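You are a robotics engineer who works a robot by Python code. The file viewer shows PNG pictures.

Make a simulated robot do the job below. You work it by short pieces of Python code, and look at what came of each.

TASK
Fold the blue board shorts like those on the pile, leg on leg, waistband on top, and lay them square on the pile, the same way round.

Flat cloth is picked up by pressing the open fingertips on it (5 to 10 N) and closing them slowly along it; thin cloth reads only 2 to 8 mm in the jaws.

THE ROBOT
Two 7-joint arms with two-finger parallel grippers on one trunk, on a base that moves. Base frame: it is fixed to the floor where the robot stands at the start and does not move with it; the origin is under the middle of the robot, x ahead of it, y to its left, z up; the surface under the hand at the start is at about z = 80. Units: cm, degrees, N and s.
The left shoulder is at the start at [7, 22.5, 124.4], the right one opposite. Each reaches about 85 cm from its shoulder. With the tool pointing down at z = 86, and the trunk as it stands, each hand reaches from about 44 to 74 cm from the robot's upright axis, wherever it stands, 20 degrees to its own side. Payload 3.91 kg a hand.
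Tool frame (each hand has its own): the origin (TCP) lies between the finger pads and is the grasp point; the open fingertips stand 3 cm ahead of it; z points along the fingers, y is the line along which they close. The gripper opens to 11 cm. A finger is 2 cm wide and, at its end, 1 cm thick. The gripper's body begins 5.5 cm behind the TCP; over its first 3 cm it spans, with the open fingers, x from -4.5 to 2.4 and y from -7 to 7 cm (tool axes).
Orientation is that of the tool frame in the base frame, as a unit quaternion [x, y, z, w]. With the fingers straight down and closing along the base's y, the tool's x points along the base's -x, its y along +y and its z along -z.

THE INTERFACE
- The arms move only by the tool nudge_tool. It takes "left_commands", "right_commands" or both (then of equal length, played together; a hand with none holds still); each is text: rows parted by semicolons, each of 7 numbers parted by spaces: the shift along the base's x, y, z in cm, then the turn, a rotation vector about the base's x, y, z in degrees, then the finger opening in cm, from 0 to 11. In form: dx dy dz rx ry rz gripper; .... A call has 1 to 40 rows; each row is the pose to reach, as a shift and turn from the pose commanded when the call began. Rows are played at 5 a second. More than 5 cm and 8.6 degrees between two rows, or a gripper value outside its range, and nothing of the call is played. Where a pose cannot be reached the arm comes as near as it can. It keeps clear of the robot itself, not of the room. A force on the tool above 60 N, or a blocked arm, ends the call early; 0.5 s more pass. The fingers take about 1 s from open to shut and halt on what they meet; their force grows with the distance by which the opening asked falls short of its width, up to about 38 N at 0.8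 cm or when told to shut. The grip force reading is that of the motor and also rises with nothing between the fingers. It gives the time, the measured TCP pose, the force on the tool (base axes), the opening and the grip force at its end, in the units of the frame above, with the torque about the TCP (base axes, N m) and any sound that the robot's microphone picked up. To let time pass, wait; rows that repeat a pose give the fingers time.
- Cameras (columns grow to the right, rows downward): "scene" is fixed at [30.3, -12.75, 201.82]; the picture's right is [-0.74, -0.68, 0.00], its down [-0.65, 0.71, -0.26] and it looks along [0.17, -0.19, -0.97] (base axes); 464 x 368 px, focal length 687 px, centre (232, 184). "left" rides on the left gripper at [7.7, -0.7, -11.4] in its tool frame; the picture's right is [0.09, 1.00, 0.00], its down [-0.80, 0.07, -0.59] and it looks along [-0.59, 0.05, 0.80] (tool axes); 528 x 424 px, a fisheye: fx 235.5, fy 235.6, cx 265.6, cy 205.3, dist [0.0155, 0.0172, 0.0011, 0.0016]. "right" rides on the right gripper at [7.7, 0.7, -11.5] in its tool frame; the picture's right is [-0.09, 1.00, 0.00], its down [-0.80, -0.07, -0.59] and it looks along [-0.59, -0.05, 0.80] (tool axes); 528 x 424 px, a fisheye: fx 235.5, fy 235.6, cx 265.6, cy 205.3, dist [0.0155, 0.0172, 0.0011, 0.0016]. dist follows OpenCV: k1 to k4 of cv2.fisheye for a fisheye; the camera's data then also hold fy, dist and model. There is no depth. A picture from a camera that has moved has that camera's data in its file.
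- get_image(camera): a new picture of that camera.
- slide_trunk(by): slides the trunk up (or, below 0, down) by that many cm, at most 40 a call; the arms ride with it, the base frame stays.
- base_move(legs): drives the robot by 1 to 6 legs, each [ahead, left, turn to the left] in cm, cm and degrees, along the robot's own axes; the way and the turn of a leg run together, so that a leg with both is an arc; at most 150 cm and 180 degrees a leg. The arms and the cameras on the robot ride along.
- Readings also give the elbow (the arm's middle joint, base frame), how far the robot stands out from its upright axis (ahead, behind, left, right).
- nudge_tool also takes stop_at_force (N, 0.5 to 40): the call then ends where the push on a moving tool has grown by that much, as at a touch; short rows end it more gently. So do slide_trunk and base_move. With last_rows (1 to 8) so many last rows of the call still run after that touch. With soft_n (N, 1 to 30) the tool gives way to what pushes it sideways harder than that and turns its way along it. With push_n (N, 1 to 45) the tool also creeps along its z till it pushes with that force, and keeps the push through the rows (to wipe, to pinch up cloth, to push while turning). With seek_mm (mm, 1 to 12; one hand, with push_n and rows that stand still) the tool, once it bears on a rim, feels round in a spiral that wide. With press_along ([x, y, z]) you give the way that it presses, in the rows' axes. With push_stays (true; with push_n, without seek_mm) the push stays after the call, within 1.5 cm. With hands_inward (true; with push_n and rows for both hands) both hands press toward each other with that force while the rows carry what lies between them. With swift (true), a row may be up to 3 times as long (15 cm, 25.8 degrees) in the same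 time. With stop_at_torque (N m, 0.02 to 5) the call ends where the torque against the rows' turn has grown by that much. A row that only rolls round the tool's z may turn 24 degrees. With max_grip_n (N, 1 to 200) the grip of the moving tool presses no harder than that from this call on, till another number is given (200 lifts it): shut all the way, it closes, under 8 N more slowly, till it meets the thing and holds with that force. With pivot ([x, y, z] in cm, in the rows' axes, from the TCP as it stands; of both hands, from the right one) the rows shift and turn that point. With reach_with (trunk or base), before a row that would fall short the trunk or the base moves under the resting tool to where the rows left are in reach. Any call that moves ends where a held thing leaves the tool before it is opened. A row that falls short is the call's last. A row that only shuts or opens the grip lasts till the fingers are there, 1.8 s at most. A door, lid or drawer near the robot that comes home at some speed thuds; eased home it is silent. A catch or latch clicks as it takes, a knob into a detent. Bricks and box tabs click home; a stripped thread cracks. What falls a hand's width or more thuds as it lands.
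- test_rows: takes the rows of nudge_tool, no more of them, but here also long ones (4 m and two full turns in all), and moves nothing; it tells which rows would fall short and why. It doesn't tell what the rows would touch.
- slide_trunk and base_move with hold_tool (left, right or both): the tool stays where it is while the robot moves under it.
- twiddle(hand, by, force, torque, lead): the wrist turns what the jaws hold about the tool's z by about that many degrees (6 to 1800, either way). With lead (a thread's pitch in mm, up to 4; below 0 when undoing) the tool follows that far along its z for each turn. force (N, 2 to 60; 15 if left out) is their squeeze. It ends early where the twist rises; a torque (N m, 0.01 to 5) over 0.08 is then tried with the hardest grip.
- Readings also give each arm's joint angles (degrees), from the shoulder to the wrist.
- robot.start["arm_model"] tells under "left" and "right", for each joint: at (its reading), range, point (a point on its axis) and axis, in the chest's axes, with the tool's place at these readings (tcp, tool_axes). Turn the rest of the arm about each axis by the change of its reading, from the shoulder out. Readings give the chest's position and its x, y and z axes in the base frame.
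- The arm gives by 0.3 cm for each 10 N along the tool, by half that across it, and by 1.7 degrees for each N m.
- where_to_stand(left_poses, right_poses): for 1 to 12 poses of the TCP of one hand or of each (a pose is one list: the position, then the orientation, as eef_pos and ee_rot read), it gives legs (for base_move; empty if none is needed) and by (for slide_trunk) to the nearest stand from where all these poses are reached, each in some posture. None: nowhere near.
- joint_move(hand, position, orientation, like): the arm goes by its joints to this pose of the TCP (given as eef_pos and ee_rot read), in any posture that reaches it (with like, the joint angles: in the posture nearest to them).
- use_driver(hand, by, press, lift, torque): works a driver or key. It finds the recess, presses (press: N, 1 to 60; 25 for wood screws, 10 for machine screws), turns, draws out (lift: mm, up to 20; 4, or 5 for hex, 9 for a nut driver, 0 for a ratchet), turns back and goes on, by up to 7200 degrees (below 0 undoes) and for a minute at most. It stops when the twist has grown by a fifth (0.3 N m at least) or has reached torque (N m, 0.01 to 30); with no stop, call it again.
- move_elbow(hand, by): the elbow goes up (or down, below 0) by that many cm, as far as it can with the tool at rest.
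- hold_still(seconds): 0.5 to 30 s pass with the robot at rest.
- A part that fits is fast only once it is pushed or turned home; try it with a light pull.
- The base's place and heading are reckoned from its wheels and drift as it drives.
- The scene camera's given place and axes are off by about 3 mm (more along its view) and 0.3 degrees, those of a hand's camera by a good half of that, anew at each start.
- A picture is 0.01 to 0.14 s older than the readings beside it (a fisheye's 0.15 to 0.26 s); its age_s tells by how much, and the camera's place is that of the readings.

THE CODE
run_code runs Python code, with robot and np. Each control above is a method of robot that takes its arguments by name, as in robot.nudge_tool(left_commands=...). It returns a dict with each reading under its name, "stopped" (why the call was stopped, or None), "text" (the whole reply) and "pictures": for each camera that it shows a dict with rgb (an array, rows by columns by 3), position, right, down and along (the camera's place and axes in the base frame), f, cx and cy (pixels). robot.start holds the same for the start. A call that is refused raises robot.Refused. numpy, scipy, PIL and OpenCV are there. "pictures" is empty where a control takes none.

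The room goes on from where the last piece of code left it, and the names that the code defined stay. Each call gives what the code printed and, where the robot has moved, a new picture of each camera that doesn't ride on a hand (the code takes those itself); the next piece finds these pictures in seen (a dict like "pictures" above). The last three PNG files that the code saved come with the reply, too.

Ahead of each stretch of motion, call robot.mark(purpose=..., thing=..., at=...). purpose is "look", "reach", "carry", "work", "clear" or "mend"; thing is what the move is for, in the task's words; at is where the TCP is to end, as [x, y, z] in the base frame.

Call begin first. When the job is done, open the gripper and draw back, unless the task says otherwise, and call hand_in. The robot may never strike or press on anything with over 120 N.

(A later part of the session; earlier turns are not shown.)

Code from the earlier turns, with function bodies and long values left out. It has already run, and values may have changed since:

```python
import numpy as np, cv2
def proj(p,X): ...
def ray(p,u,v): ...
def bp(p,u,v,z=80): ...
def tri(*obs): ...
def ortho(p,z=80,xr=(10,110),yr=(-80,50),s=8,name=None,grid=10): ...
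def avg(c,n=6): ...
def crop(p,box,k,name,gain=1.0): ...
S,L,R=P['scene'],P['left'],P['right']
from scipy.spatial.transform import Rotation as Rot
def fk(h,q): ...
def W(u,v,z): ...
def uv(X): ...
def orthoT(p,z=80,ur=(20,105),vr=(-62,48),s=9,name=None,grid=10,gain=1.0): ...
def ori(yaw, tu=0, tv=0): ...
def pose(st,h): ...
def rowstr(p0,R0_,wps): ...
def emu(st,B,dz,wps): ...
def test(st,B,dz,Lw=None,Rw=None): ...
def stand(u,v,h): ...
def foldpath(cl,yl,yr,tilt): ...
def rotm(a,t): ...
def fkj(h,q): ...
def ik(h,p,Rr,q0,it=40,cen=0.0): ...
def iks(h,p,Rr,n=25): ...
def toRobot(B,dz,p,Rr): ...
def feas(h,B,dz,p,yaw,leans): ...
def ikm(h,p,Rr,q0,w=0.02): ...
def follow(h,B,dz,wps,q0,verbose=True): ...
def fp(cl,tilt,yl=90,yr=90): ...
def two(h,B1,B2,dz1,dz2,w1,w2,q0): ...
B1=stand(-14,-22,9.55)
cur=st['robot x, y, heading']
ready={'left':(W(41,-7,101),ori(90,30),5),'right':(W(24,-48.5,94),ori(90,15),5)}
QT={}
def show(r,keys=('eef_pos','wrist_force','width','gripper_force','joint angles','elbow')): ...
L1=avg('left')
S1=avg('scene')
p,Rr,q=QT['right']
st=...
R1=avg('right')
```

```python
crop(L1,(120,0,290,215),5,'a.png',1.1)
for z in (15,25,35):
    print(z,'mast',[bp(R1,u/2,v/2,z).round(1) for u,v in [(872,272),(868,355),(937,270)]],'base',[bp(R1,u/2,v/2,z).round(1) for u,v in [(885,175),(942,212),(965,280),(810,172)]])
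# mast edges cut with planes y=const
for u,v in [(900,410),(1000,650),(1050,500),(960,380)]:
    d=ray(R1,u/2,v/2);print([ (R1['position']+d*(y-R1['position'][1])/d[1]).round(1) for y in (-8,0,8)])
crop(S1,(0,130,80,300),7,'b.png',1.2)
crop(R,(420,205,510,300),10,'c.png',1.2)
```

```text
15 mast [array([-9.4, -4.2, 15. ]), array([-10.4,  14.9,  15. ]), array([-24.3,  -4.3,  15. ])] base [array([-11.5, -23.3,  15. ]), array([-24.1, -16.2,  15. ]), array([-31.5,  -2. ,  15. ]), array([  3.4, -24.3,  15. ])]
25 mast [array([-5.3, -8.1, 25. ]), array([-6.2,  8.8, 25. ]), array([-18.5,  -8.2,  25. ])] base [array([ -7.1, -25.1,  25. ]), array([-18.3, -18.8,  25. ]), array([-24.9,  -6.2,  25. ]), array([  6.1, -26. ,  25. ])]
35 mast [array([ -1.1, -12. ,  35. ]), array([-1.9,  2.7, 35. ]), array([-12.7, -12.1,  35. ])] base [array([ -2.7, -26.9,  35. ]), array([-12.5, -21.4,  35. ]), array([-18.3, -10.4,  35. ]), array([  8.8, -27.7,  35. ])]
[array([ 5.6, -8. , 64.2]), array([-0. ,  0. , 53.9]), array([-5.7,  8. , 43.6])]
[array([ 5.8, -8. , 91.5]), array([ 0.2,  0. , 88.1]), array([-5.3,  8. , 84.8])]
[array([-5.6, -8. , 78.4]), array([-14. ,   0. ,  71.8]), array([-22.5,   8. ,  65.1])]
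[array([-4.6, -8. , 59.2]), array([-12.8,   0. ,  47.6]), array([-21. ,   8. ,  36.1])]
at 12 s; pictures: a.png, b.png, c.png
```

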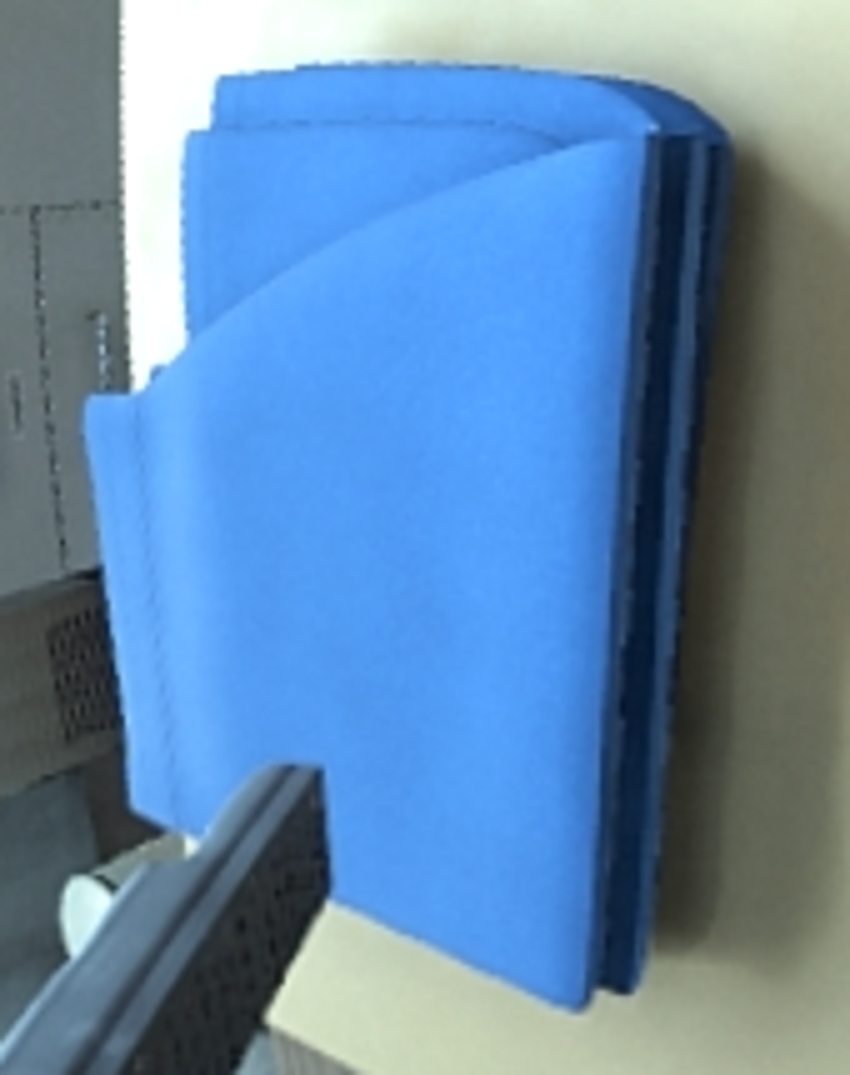

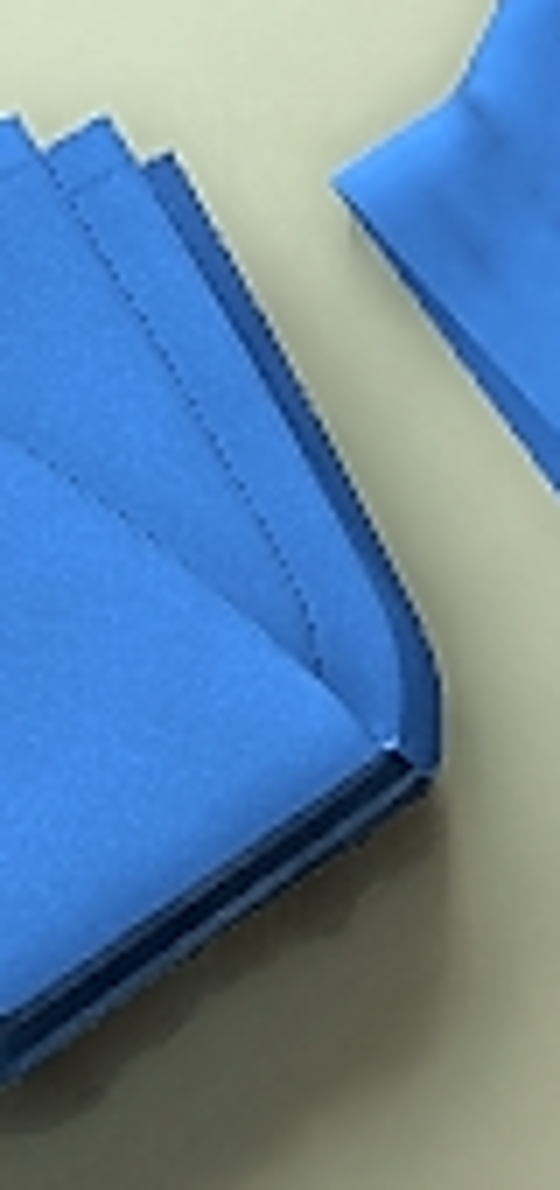

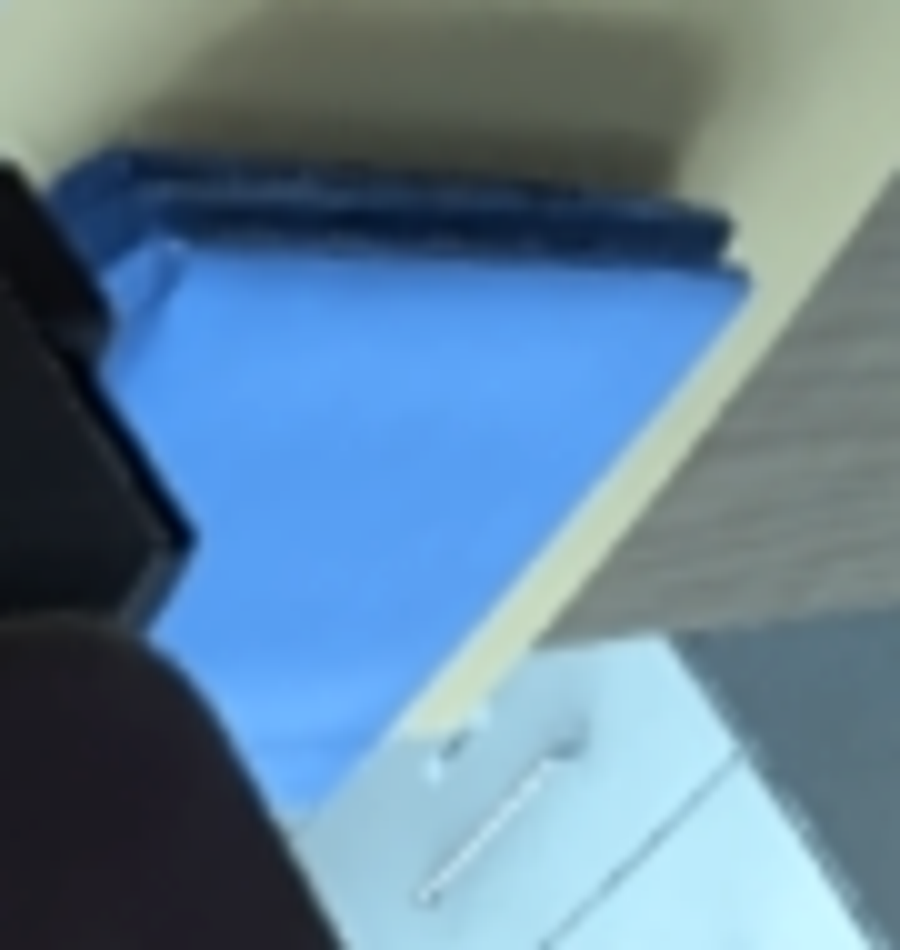

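```python
def l1(x,y): return (L1,120+x/5-.4,y/5-.4)
def s1(x,y): return (S1,x/7-.43,130+y/7-.43)
def r0(x,y): return (R,420+x/10-.45,205+y/10-.45)
for nm,o in [('top near right',[l1(652,132),s1(390,745),r0(178,245)]),('top hem corner',[l1(188,130),s1(17,116)]),('lower hem corner',[l1(217,76),s1(105,116)]),('top near left',[l1(585,1008),r0(750,282)]),('waist left',[l1(130,810),r0(300,820)]),('low near left',[l1(638,990),r0(732,215)])]:
    X,e=tri(*o);print(nm,uv(X),e)
for z in (84,85,86): print(z,uv(bp(*l1(86,397),z)),uv(bp(*l1(130,810),z)),uv(bp(*l1(585,1008),z)))
robot.mark(purpose='reach',thing='blue board shorts',at=[float(x) for x in ready['right'][0]])
c=st['robot x, y, heading']
st=robot.base_move(legs=[[float(B1[0]-c[0]),float(B1[1]-c[1]),0.0]]);show(st)
L2=avg('left');R2=avg('right');S2=avg('scene')
crop(L2,(0,0,528,424),2,'a.png');crop(R2,(0,0,528,424),2,'b.png',1.2)
```

```text
top near right [68.05  3.36 84.19] [array([ 0.8, -0.2]), array([-0.1,  1.3]), array([-0.6,  1. ])]
top hem corner [87.96  1.69 83.74] [array([ 0.1, -0.2]), array([-0.3,  0.1])]
lower hem corner [86.72 -0.09 83.41] [array([ 0.1, -0.2]), array([-0.2,  0.1])]
top near left [68.36 30.22 84.81] [array([1.4, 0.3]), array([-0.2,  0.8])]
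waist left [96.05 30.88 84.07] [array([ 0.4, -0.1]), array([0. , 0.3])]
low near left [67.37 30.16 82.93] [array([1.9, 0.4]), array([-0.3,  1.1])]
84 [95.45 11.64 84.  ] [96.38 31.03 84.  ] [69.24 31.02 84.  ]
85 [93.78 11.47 85.  ] [94.68 30.14 85.  ] [68.53 30.14 85.  ]
86 [92.11 11.29 86.  ] [92.97 29.26 86.  ] [67.82 29.25 86.  ]
t 14.6 stopped None base [-17.38, -19.49, 0.4] trunk [-73.9, 20.1]
  left uv [ 41.14  -7.42 100.94] ('eef_pos', [39.34, -14.14, 100.94]) ('wrist_force', [-1.3, -0.3, -0.4]) ('width', 10.98) ('gripper_force', 0.1) ('joint angles', [25.8, 4.7, -34.7, 108.1, 30.7, -100.1, 86.1]) ('elbow', [4.2, 4.3, 98.1])
  right uv [ 24.   -48.69  94.11] ('eef_pos', [15.59, -52.0, 94.11]) ('wrist_force', [-1.1, 1.5, -1.0]) ('width', 10.98) ('gripper_force', 0.0) ('joint angles', [-24.1, -6.7, 18.1, 145.3, 16.0, -105.2, -114.1]) ('elbow', [-20.7, -39.1, 96.4])
at 15 s; pictures: scene, a.png, b.png
```

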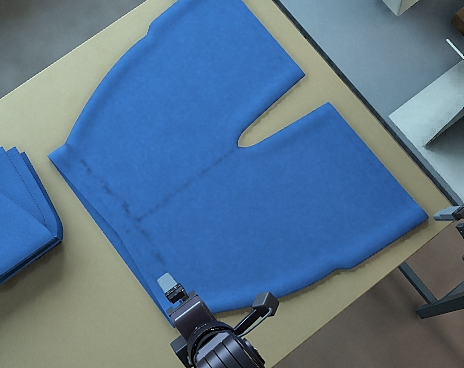

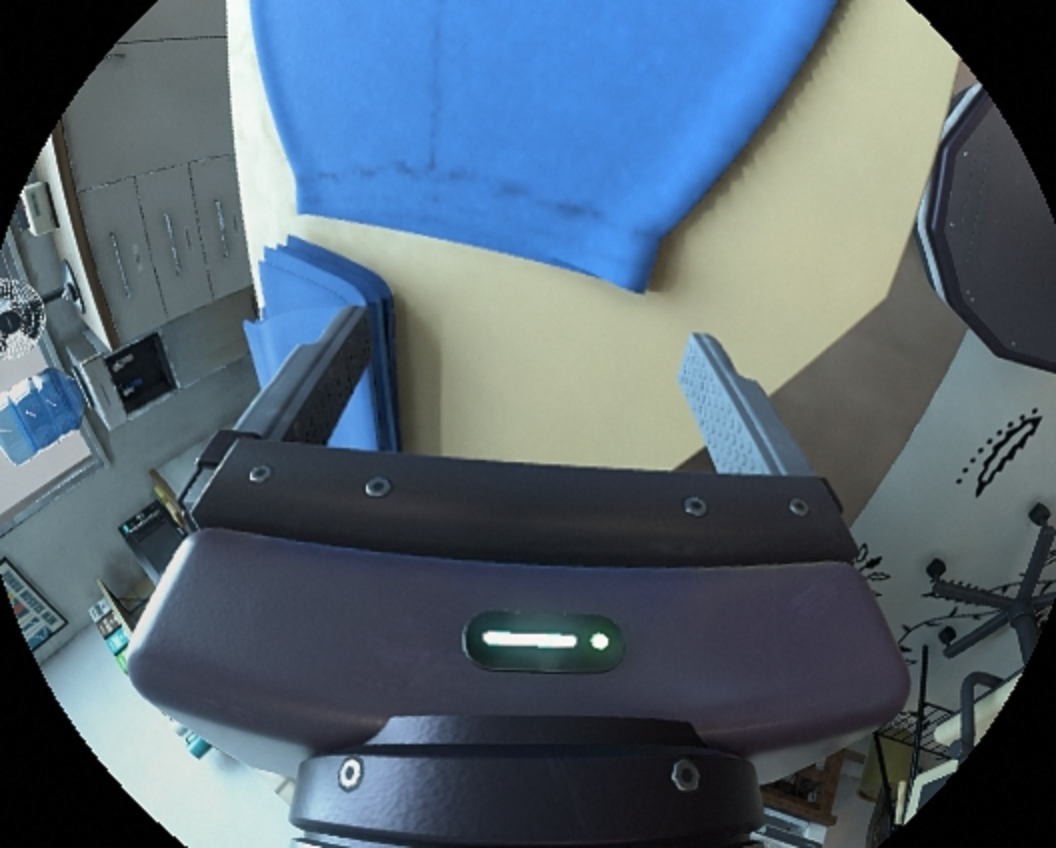

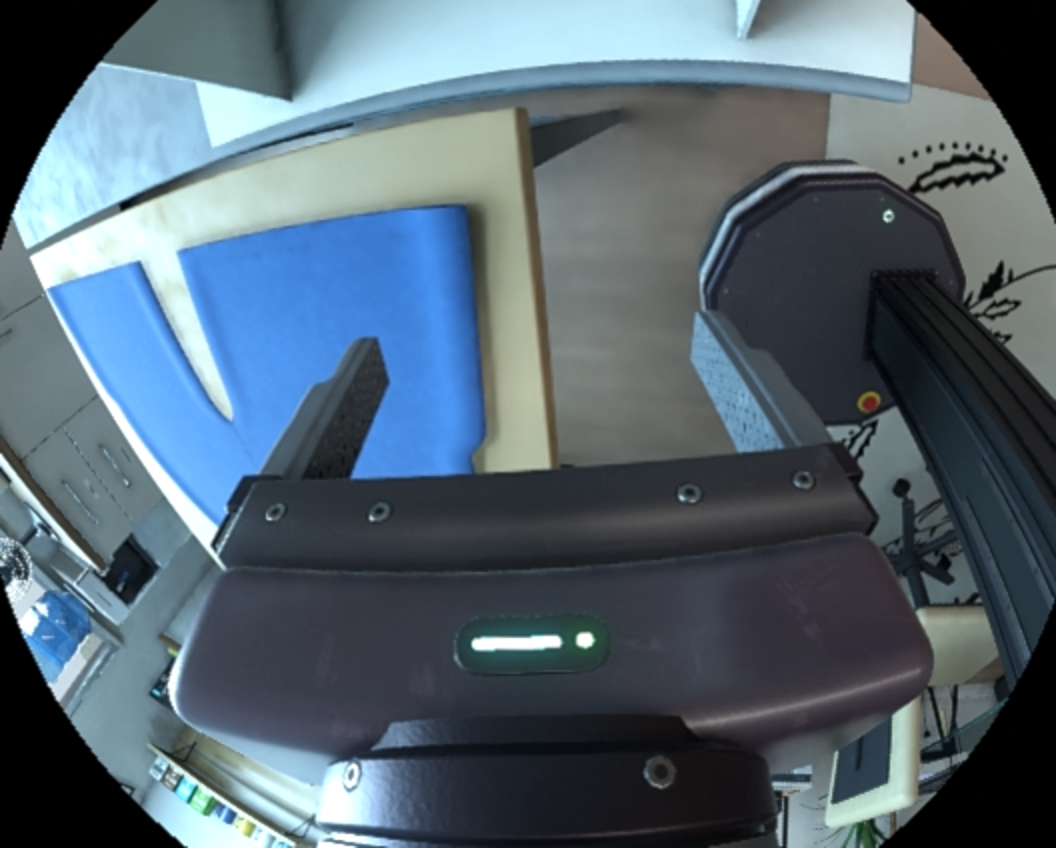

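```python
print('cam',uv(R2['position']))
for u,v in [(536,170),(543,260),(550,360),(557,462),(622,113),(567,465)]: print((u,v),'floor',uv(bp(R2,u/2,v/2,0)),'z25',uv(bp(R2,u/2,v/2,25)),'z77',uv(bp(R2,u/2,v/2,77)))
print('table corner',uv(bp(R2,517/2,108/2,80)),'from scene',uv(bp(S2,460,215.5,80)))
print('hem corner',uv(bp(R2,466/2,205/2,81)),uv(bp(S2,428.5,217,81)))
print('waist corner',uv(bp(L2,643/2,292/2,81.3)),uv(bp(S,173,326,81.3)))
print(tri((R2,466/2,205/2),(S2,428.5,217),(R,214,16)))
crop(R2,(190,30,340,245),5,'a.png',1.5)
orthoT(R2,80.8,ur=(20,70),vr=(-62,-20),s=18,name='b.png',grid=5)
orthoT(L2,81,ur=(25,75),vr=(-30,12),s=18,name='c.png',grid=5);
```

```text
cam [ 20.31 -56.41 105.  ]
(536, 170) floor [ 48.63 -42.03   0.  ] z25 [ 41.88 -45.46  25.  ] z77 [ 27.86 -52.58  77.  ]
(543, 260) floor [ 48.83 -20.25   0.  ] z25 [ 42.04 -28.86  25.  ] z77 [ 27.92 -46.77  77.  ]
(550, 360) floor [49.14  7.83  0.  ] z25 [42.28 -7.47 25.  ] z77 [ 28.   -39.28  77.  ]
(557, 462) floor [49.39 45.05 -0.  ] z25 [42.47 20.89 25.  ] z77 [ 28.07 -29.35  77.  ]
(622, 113) floor [ 29.16 -54.05   0.  ] z25 [ 27.05 -54.61  25.  ] z77 [ 22.67 -55.78  77.  ]
(567, 465) floor [46.2  45.88  0.  ] z25 [40.04 21.52 25.  ] z77 [ 27.21 -29.13  77.  ]
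table corner [ 27.75 -56.41  80.  ] from scene [ 27.67 -56.51  80.  ]
hem corner [ 30.89 -51.45  81.  ] [ 30.97 -51.45  81.  ]
waist corner [43.42 -3.94 81.3 ] [43.64 -3.71 81.3 ]
(array([ 22.12, -55.84,  80.64]), [array([-0.3, -0.1]), array([-1.2,  0.2]), array([-0.9, -0.9])])
at 15 s; pictures: a.png, b.png, c.png
```

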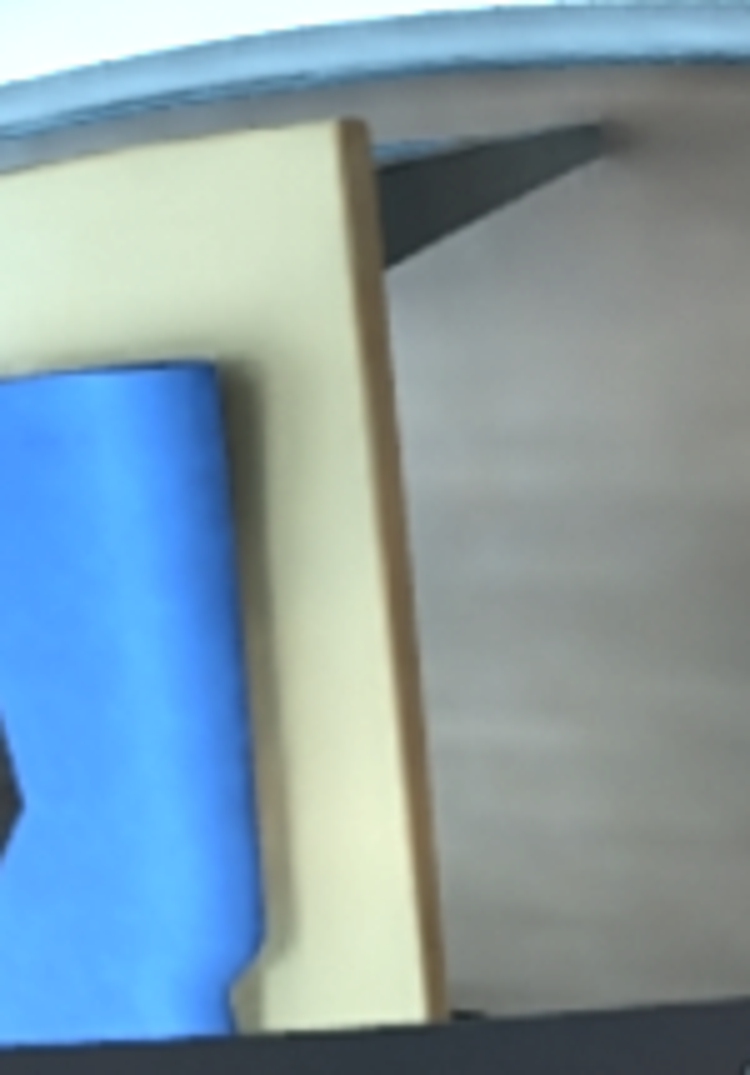

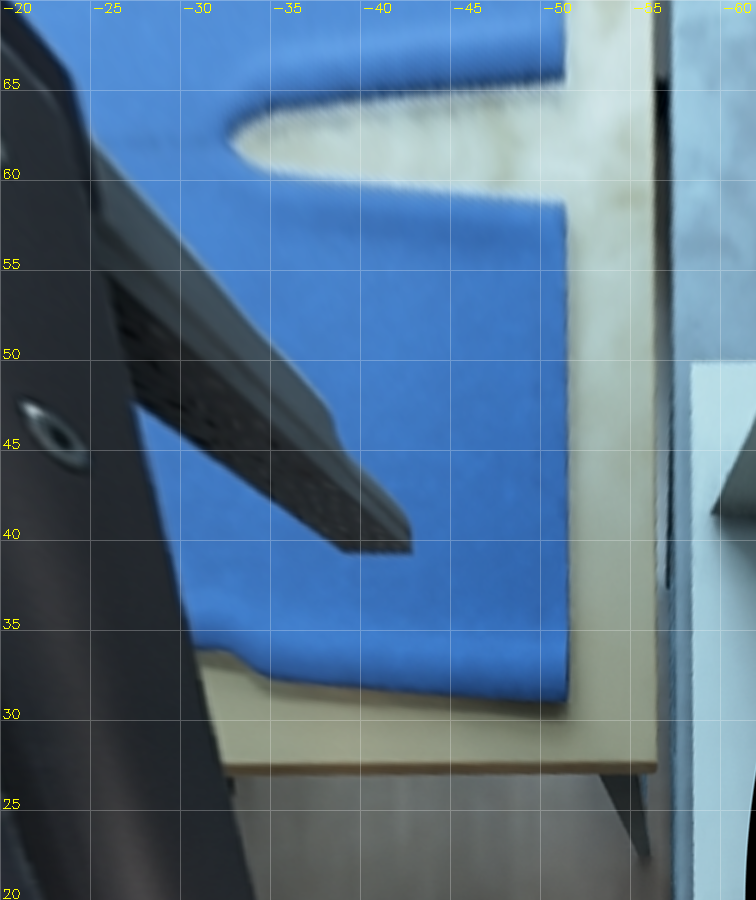

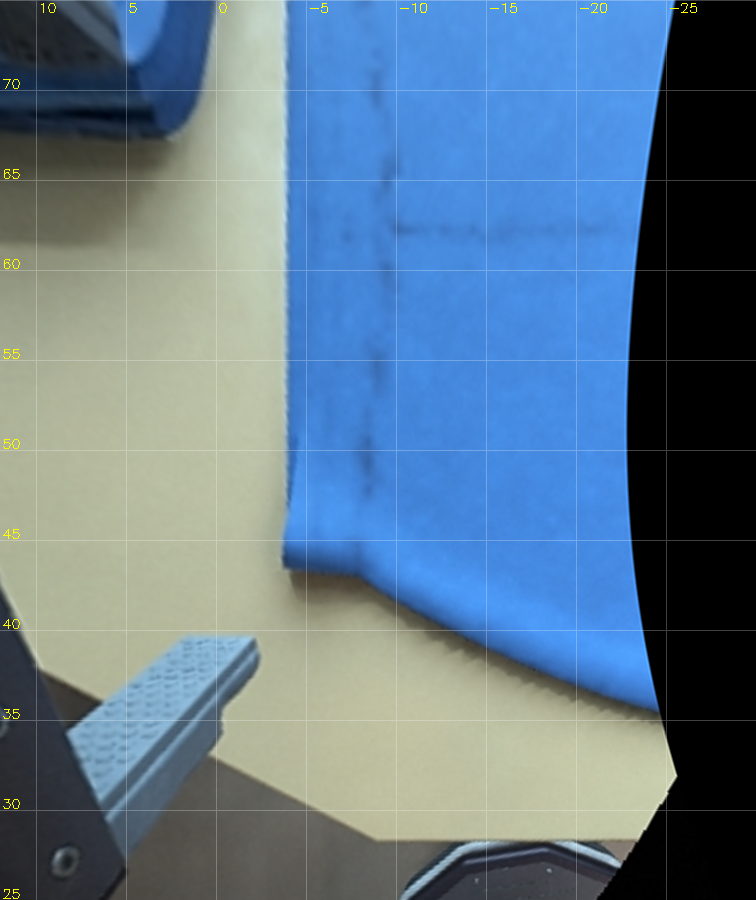

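```python
from scipy.interpolate import CubicSpline, PchipInterpolator
from scipy.spatial.transform import Slerp
CMD={h:(*pose(st,h),11.0) for h in ('left','right')}
def traj(h,wps,n,ts=None,ease=True):
    w=[CMD[h]]+list(wps)
    if ts is None: ts=np.linspace(0,1,len(w))
    Ps=np.array([a[0] for a in w]);G=np.array([a[2] for a in w],float)
    f=CubicSpline(ts,Ps,bc_type='natural') if len(w)>2 else (lambda s: Ps[0]+(Ps[1]-Ps[0])*s[:,None])
    sl=Slerp(ts,Rot.concatenate([a[1] for a in w]))
    s=np.arange(1,n+1)/n
    if ease: s=0.35*s+0.65*(3*s**2-2*s**3)
    s=np.clip(s,0,1);pp=f(s);rr=sl(s);gg=np.interp(s,ts,G)
    return [(pp[i],rr[i],gg[i]) for i in range(n)]
def mk(T): return {h+'_commands':rowstr(CMD[h][0],CMD[h][1],T[h]) for h in T}
def chk(T):
    for h in T:
        w=[CMD[h]]+T[h]
        print(h,'max step %.1f cm %.1f deg'%(max(np.linalg.norm(a[0]-b[0]) for a,b in zip(w,w[1:])),max(np.degrees((a[1]*b[1].inv()).magnitude()) for a,b in zip(w,w[1:]))))
    t=robot.test_rows(**mk(T))['text'];print(t);return t=='every row is in reach'
def go(T,**kw):
    global st
    st=robot.nudge_tool(**mk(T),**kw)
    for h in T:
        p,Rr=pose(st,h)
        if st['stopped'] or 'push_n' in kw or np.linalg.norm(p-T[h][-1][0])>0.6: CMD[h]=(p,Rr,T[h][-1][2])
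        else: CMD[h]=T[h][-1]
    show(st);return st
def sync():
    for h in CMD: CMD[h]=(*pose(st,h),CMD[h][2])
T={'left':traj('left',[(W(44.6,-6.6,90),ori(90,8),6.0),(W(45.2,-6.5,84.6),ori(90),5.5)],12,[0,.62,1]),
   'right':traj('right',[(W(31.3,-48.5,89.5),ori(90,4),6.0),(W(33.0,-48.5,84.6),ori(90),5.5)],12,[0,.62,1])}
if chk(T):
    robot.mark(purpose='reach',thing='blue board shorts, near leg outer seam',at=[float(x) for x in T['right'][-1][0]])
    go(T)
    L3=avg('left',3);R3=avg('right',3)
    crop(L3,(0,0,528,300),2,'a.png');crop(R3,(0,0,528,300),2,'b.png',1.2)
```

```text
left max step 2.0 cm 3.8 deg
right max step 1.5 cm 1.9 deg
every row is in reach
t 18.2 stopped None base [-17.38, -19.49, 0.4] trunk [-73.9, 20.1]
  left uv [44.9  -6.53 84.55] ('eef_pos', [43.19, -13.89, 84.55]) ('wrist_force', [-1.5, 0.3, 0.6]) ('width', 5.4) ('gripper_force', 0.1) ('joint angles', [33.9, -9.9, -21.0, 63.5, 25.4, -98.2, 78.1]) ('elbow', [7.7, -2.9, 101.0])
  right uv [ 32.97 -48.64  84.61] ('eef_pos', [24.44, -53.44, 84.61]) ('wrist_force', [0.0, 0.6, 0.7]) ('width', 5.51) ('gripper_force', 0.0) ('joint angles', [-4.4, 2.4, 14.8, 112.6, 11.8, -108.5, -106.1]) ('elbow', [-10.6, -43.81, 94.4])
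at 18 s; pictures: scene, a.png, b.png
```

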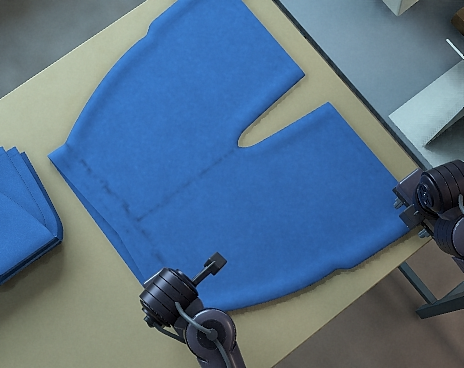

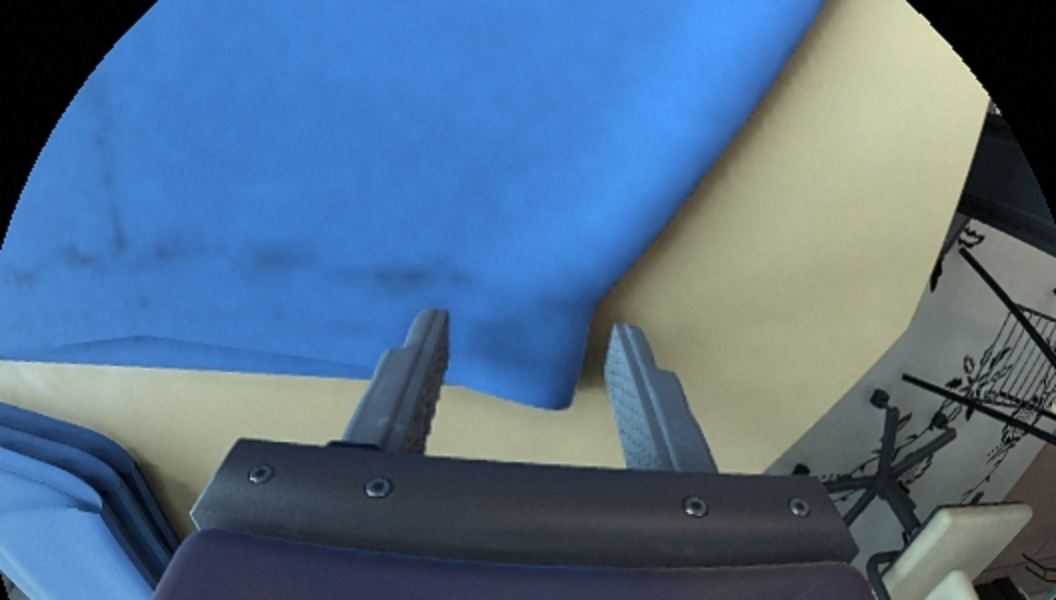

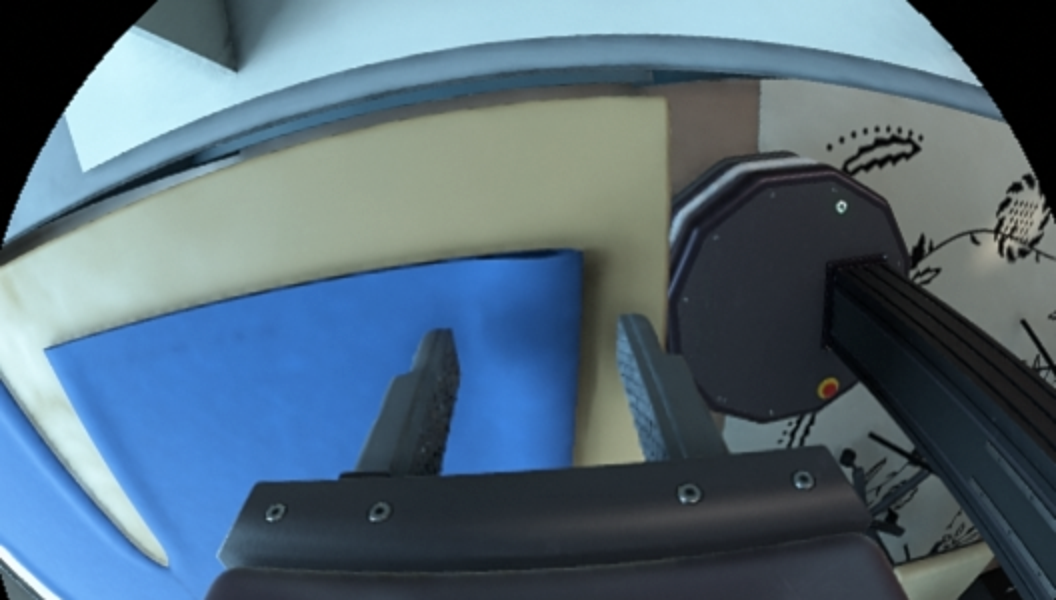

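```python
def pinchrows(h,g0,hold=6,n=11,tail=2):
    p,Rr,_=CMD[h]
    return [(p,Rr,g0)]*hold+[(p,Rr,g0*(1-(i+1)/n)) for i in range(n)]+[(p,Rr,0)]*tail
robot.mark(purpose='reach',thing='blue board shorts, near leg outer seam',at=[float(x) for x in W(33,-48.5,83.2)])
go({h:pinchrows(h,5.5) for h in CMD},push_n=7)
print(st['text'])
L3=avg('left',3);R3=avg('right',3)
crop(L3,(130,70,400,260),4,'a.png');crop(R3,(130,70,400,260),4,'b.png',1.2)
```

```text
t 29.8 stopped None base [-17.38, -19.49, 0.4] trunk [-73.9, 20.1]
  left uv [44.93 -6.56 83.38] ('eef_pos', [43.22, -13.92, 83.38]) ('wrist_force', [-1.6, -2.2, 7.1]) ('width', 0.68) ('gripper_force', 11.8) ('joint angles', [33.8, -10.7, -20.0, 61.4, 25.3, -95.9, 77.7]) ('elbow', [7.6, -3.2, 101.1])
  right uv [ 33.03 -48.57  83.41] ('eef_pos', [24.51, -53.38, 83.41]) ('wrist_force', [0.9, 2.1, 6.8]) ('width', 0.34) ('gripper_force', 38.4) ('joint angles', [-4.8, 1.7, 15.0, 111.1, 11.3, -105.9, -106.3]) ('elbow', [-10.8, -43.4, 94.4])
time: 29.8
left_eef_pos: [43.22, -13.92, 83.38]
left_ee_rot: [-0.646, 0.763, -0.003, -0.001]
left_wrist_force: [-1.6, -2.2, 7.1]
left_mean force: [-1.19, -1.17, 6.16]
left_torque: [0.16, -0.07, -0.08]
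left_width: 0.68
left_gripper_force: 11.8
left_joint angles: [33.8, -10.7, -20.0, 61.4, 25.3, -95.9, 77.7]
left_elbow: [7.6, -3.2, 101.1]
right_eef_pos: [24.51, -53.38, 83.41]
right_ee_rot: [-0.647, 0.762, -0.002, 0.002]
right_wrist_force: [0.9, 2.1, 6.8]
right_mean force: [0.76, 1.65, 6.2]
right_torque: [-0.09, -0.15, -0.03]
right_width: 0.34
right_gripper_force: 38.4
right_joint angles: [-4.8, 1.7, 15.0, 111.1, 11.3, -105.9, -106.3]
right_elbow: [-10.8, -43.4, 94.4]
left joints allow a turn about the tool's z of: [100.0, -40.0]
right joints allow a turn about the tool's z of: [70.0, -90.0]
trunk travel left (down, up): [-73.9, 20.1]
robot x, y, heading: [-17.38, -19.49, 0.4]
stands out: [66.0, 26.0, 29.0, 44.0]
chest position: [-15.12, -19.59, 124.6]
chest axes: [[0.9999, 0.001, -0.0173], [-0.001, 1.0, 0.0005], [0.0173, -0.0005, 0.9999]]
at 30 s; pictures: scene, a.png, b.png
```

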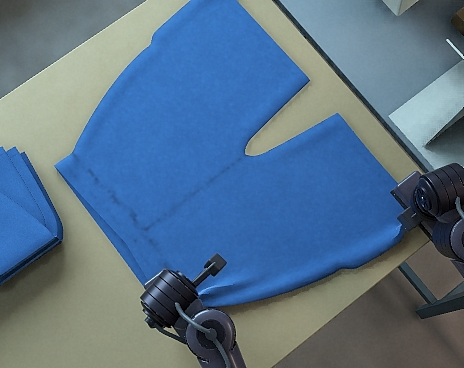

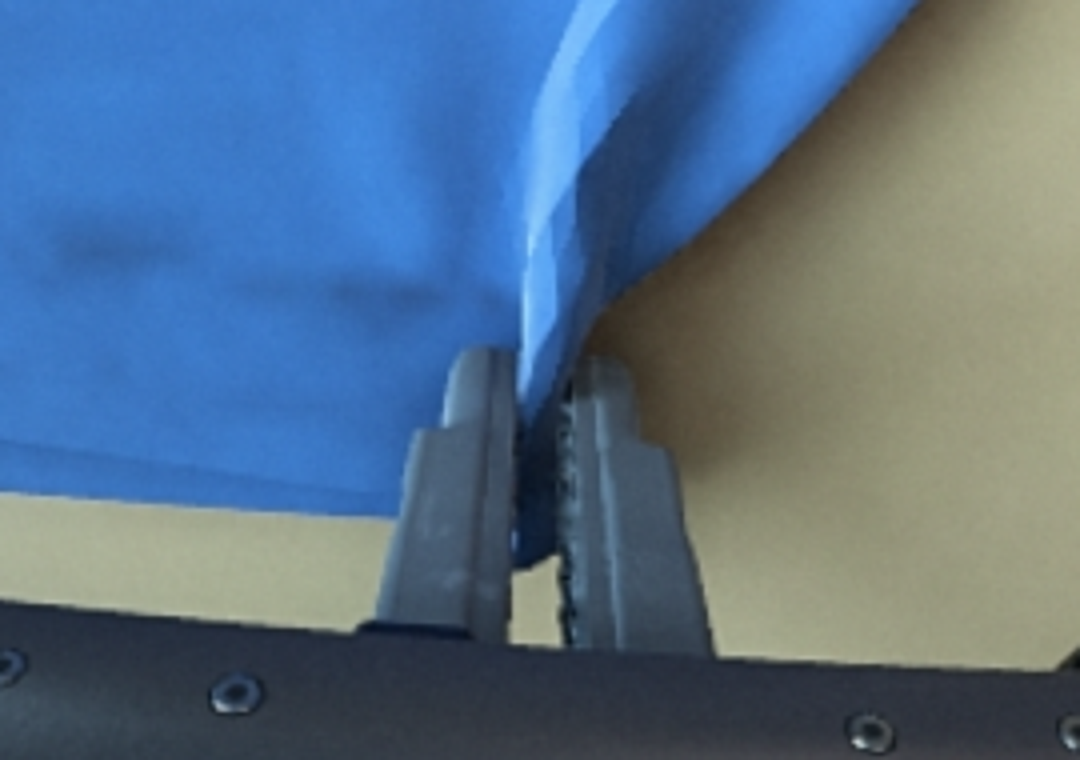

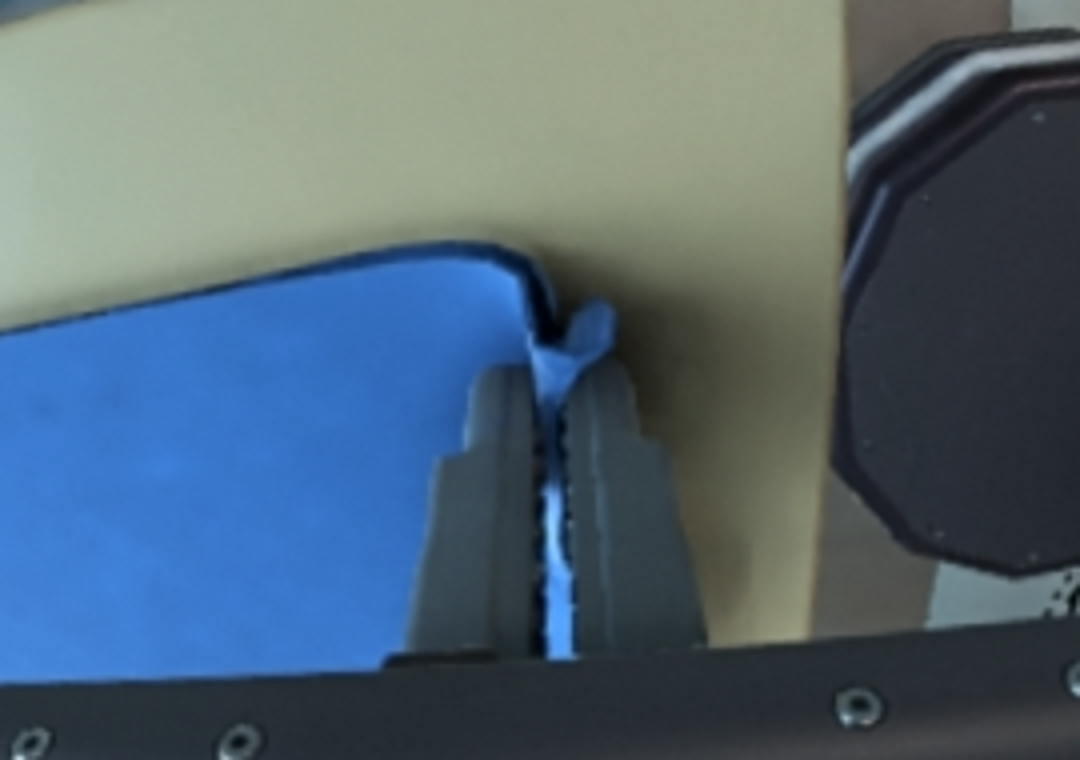

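```python
r=robot.get_image(camera='scene');print(r['text'])
S3=avg('scene');orthoT(S3,80.8,ur=(22,100),vr=(-60,10),s=12,name='a.png',grid=5)
L3=avg('left',3);crop(L3,(130,70,400,260),4,'b.png')
```

```text
taken
at 30 s; pictures: a.png, b.png
```

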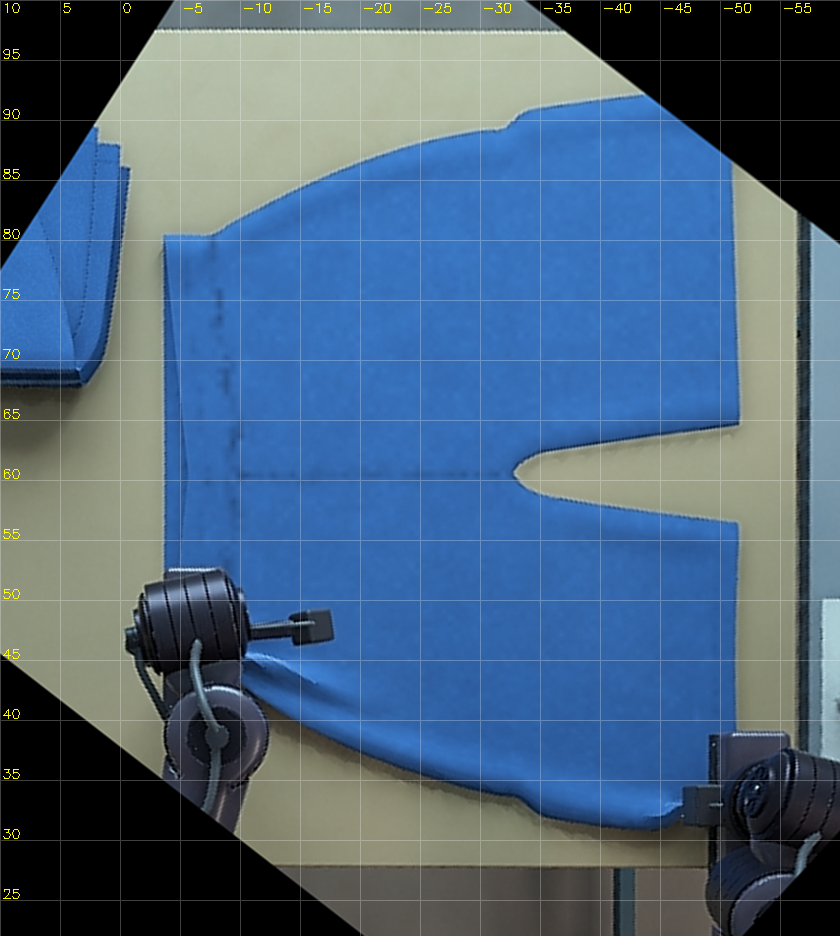

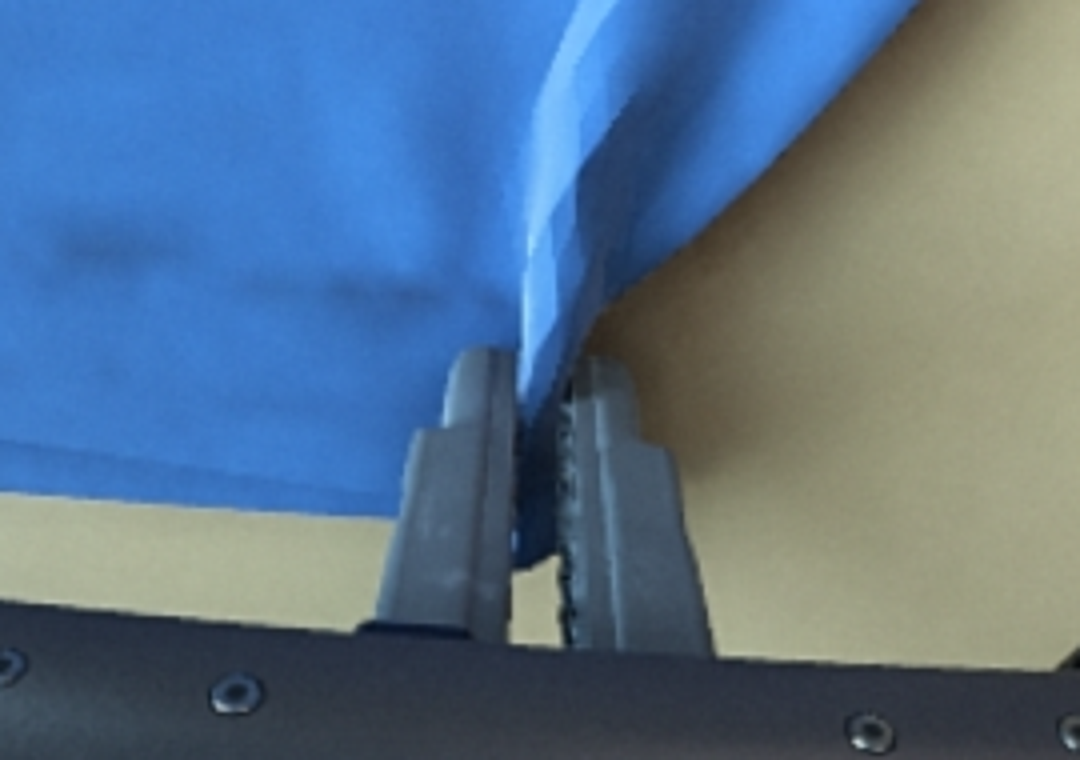

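```python
def tip(u,v,h,yaw,tu,g=0,tv=0):
    Rr=ori(yaw,tu,tv);return (W(u,v,80+h)-3*Rr.apply([0,0,1]),Rr,g)
vl,vr=-6.6,-48.5
ts=[0,.2,.42,.68,1]
T1={'left':traj('left',[tip(43.6,vl,2.8,90,8),tip(42,vl,6.2,90,22),tip(48,vl,10.5,90,36),tip(59,vl,11.3,90,40)],24,ts),
    'right':traj('right',[tip(33,vr+.1,7,90,14),tip(34.8,vr+.2,15,90,32),tip(46,vr+.2,20.5,90,42),tip(62.5,vr+.2,21.5,90,40)],24,ts)}
chk(T1)
c=st['robot x, y, heading']
for B2 in [stand(17,-21.5,13),stand(17,-21.5,10),stand(14,-21.5,13)]:
  for h in T1:
    w=[T1[h][i] for i in (3,7,11,15,19,23)]
    for s in (.33,.66,1): w+=emu(st,tuple(np.array(c)*(1-s)+np.array(B2)*s),0,[T1[h][-1]])
    if h=='left': e=[tip(64,vl,9,90,15),tip(68,vl,6,90,-8),tip(70.5,vl,2.5,90,-20)]
    else: e=[tip(71,vr,17,90,18),tip(78,vr,10,90,-5),tip(82,vr,2.5,90,-20)]
    w+=emu(st,B2,0,e)
    print(np.round(B2,1),h,robot.test_rows(**mk({h:w}))['text'])
```

```text
left max step 1.7 cm 3.4 deg
right max step 2.8 cm 4.4 deg
every row is in reach
[ 13.2 -24.    3.4] left every row is in reach
[ 13.2 -24.    3.4] right right hand would fall short: row 9, 11, 12 (row 9: joint 4 at its end (1 is at the shoulder); short by 3.4 cm and 0.0 degrees; another posture of the arm reaches the last pose; with reach_with the robot looks for a place from which the rows are in reach)
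[ 13.2 -24.    0.4] left every row is in reach
[ 13.2 -24.    0.4] right right hand would fall short: row 9, 11 (row 9: joint 4, 5 at its end (1 is at the shoulder); short by 1.3 cm and 0.0 degrees; another posture of the arm reaches the last pose; with reach_with the robot looks for a place from which the rows are in reach)
[ 10.2 -23.5   3.4] left left hand would fall short: row 12 (row 12: the arm would meet the robot's body; short by 1.8 cm and 5.0 degrees; another posture of the arm reaches the last pose; with reach_with the robot looks for a place from which the rows are in reach)
[ 10.2 -23.5   3.4] right right hand would fall short: row 12 (row 12: the arm is stretched; short by 1.0 cm and 2.0 degrees; the last pose is in reach with the trunk moved by -5.0 cm; with reach_with the robot looks for a place from which the rows are in reach)
at 30 s; pictures: scene
```

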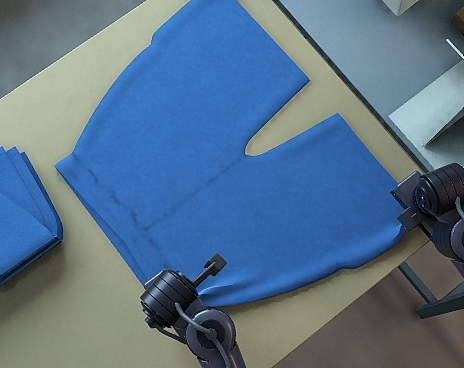

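```python
T1={'left':traj('left',[tip(43.6,vl,2.8,90,8),tip(42,vl,6.2,90,22),tip(49,vl,10.5,90,36),tip(61,vl,10.5,90,40)],24,ts),
    'right':traj('right',[tip(33,vr+.1,7,90,14),tip(34.8,vr+.2,15,90,32),tip(48,vr+.2,20.5,90,42),tip(66,vr+.2,19.5,90,36)],24,ts)}
chk(T1)
for B2 in [stand(17,-21.5,10),stand(16,-22,9)]:
  for h in T1:
    w=[T1[h][i] for i in (3,7,11,15,19,23)]
    for s in (.33,.66,1): w+=emu(st,tuple(np.array(c)*(1-s)+np.array(B2)*s),0,[T1[h][-1]])
    if h=='left': e=[tip(65,vl,8.5,90,18),tip(68,vl,6,90,-2),tip(70.5,vl,2.5,90,-18)]
    else: e=[tip(73,vr,15,90,18),tip(79,vr,8.5,90,-2),tip(82,vr,2.5,90,-18)]
    w+=emu(st,B2,0,e)
    print(np.round(B2,1),h,robot.test_rows(**mk({h:w}))['text'])
```

```text
left max step 1.9 cm 3.4 deg
right max step 3.2 cm 4.4 deg
every row is in reach
[ 13.2 -24.    0.4] left every row is in reach
[ 13.2 -24.    0.4] right every row is in reach
[ 12.1 -24.3  -0.6] left every row is in reach
[ 12.1 -24.3  -0.6] right every row is in reach
at 30 s; pictures: scene
```

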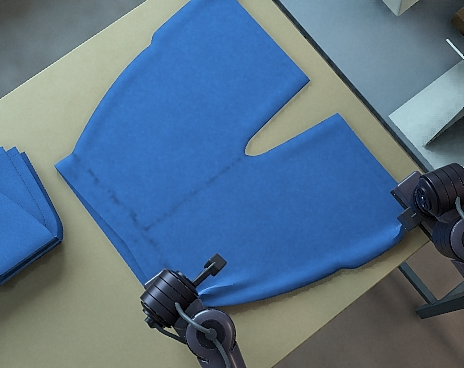

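```python
robot.mark(purpose='work',thing='blue board shorts: fold leg on leg',at=[float(x) for x in T1['right'][-1][0]])
go(T1)
L4=avg('left',3);R4=avg('right',3);S4=avg('scene')
crop(L4,(0,0,528,300),2,'a.png');crop(R4,(0,0,528,300),2,'b.png',1.2)
orthoT(S4,80.8,ur=(22,100),vr=(-60,10),s=12,name='c.png',grid=5);
```

```text
t 35.1 stopped None base [-17.38, -19.49, 0.4] trunk [-73.9, 20.1]
  left uv [59.11 -6.61 92.55] ('eef_pos', [57.19, -16.32, 92.55]) ('wrist_force', [-1.5, -0.8, -3.0]) ('width', 0.53) ('gripper_force', 6.6) ('joint angles', [37.7, -13.6, -14.2, 62.7, 16.3, -60.7, 81.9]) ('elbow', [9.0, -4.5, 102.6])
  right uv [ 64.18 -48.37 101.5 ] ('eef_pos', [55.27, -58.35, 101.5]) ('wrist_force', [-0.2, 1.3, -2.3]) ('width', 0.34) ('gripper_force', 37.5) ('joint angles', [41.8, 5.3, 14.7, 75.8, 11.6, -80.8, -108.5]) ('elbow', [11.1, -45.3, 103.5])
at 36 s; pictures: scene, a.png, b.png, c.png
```

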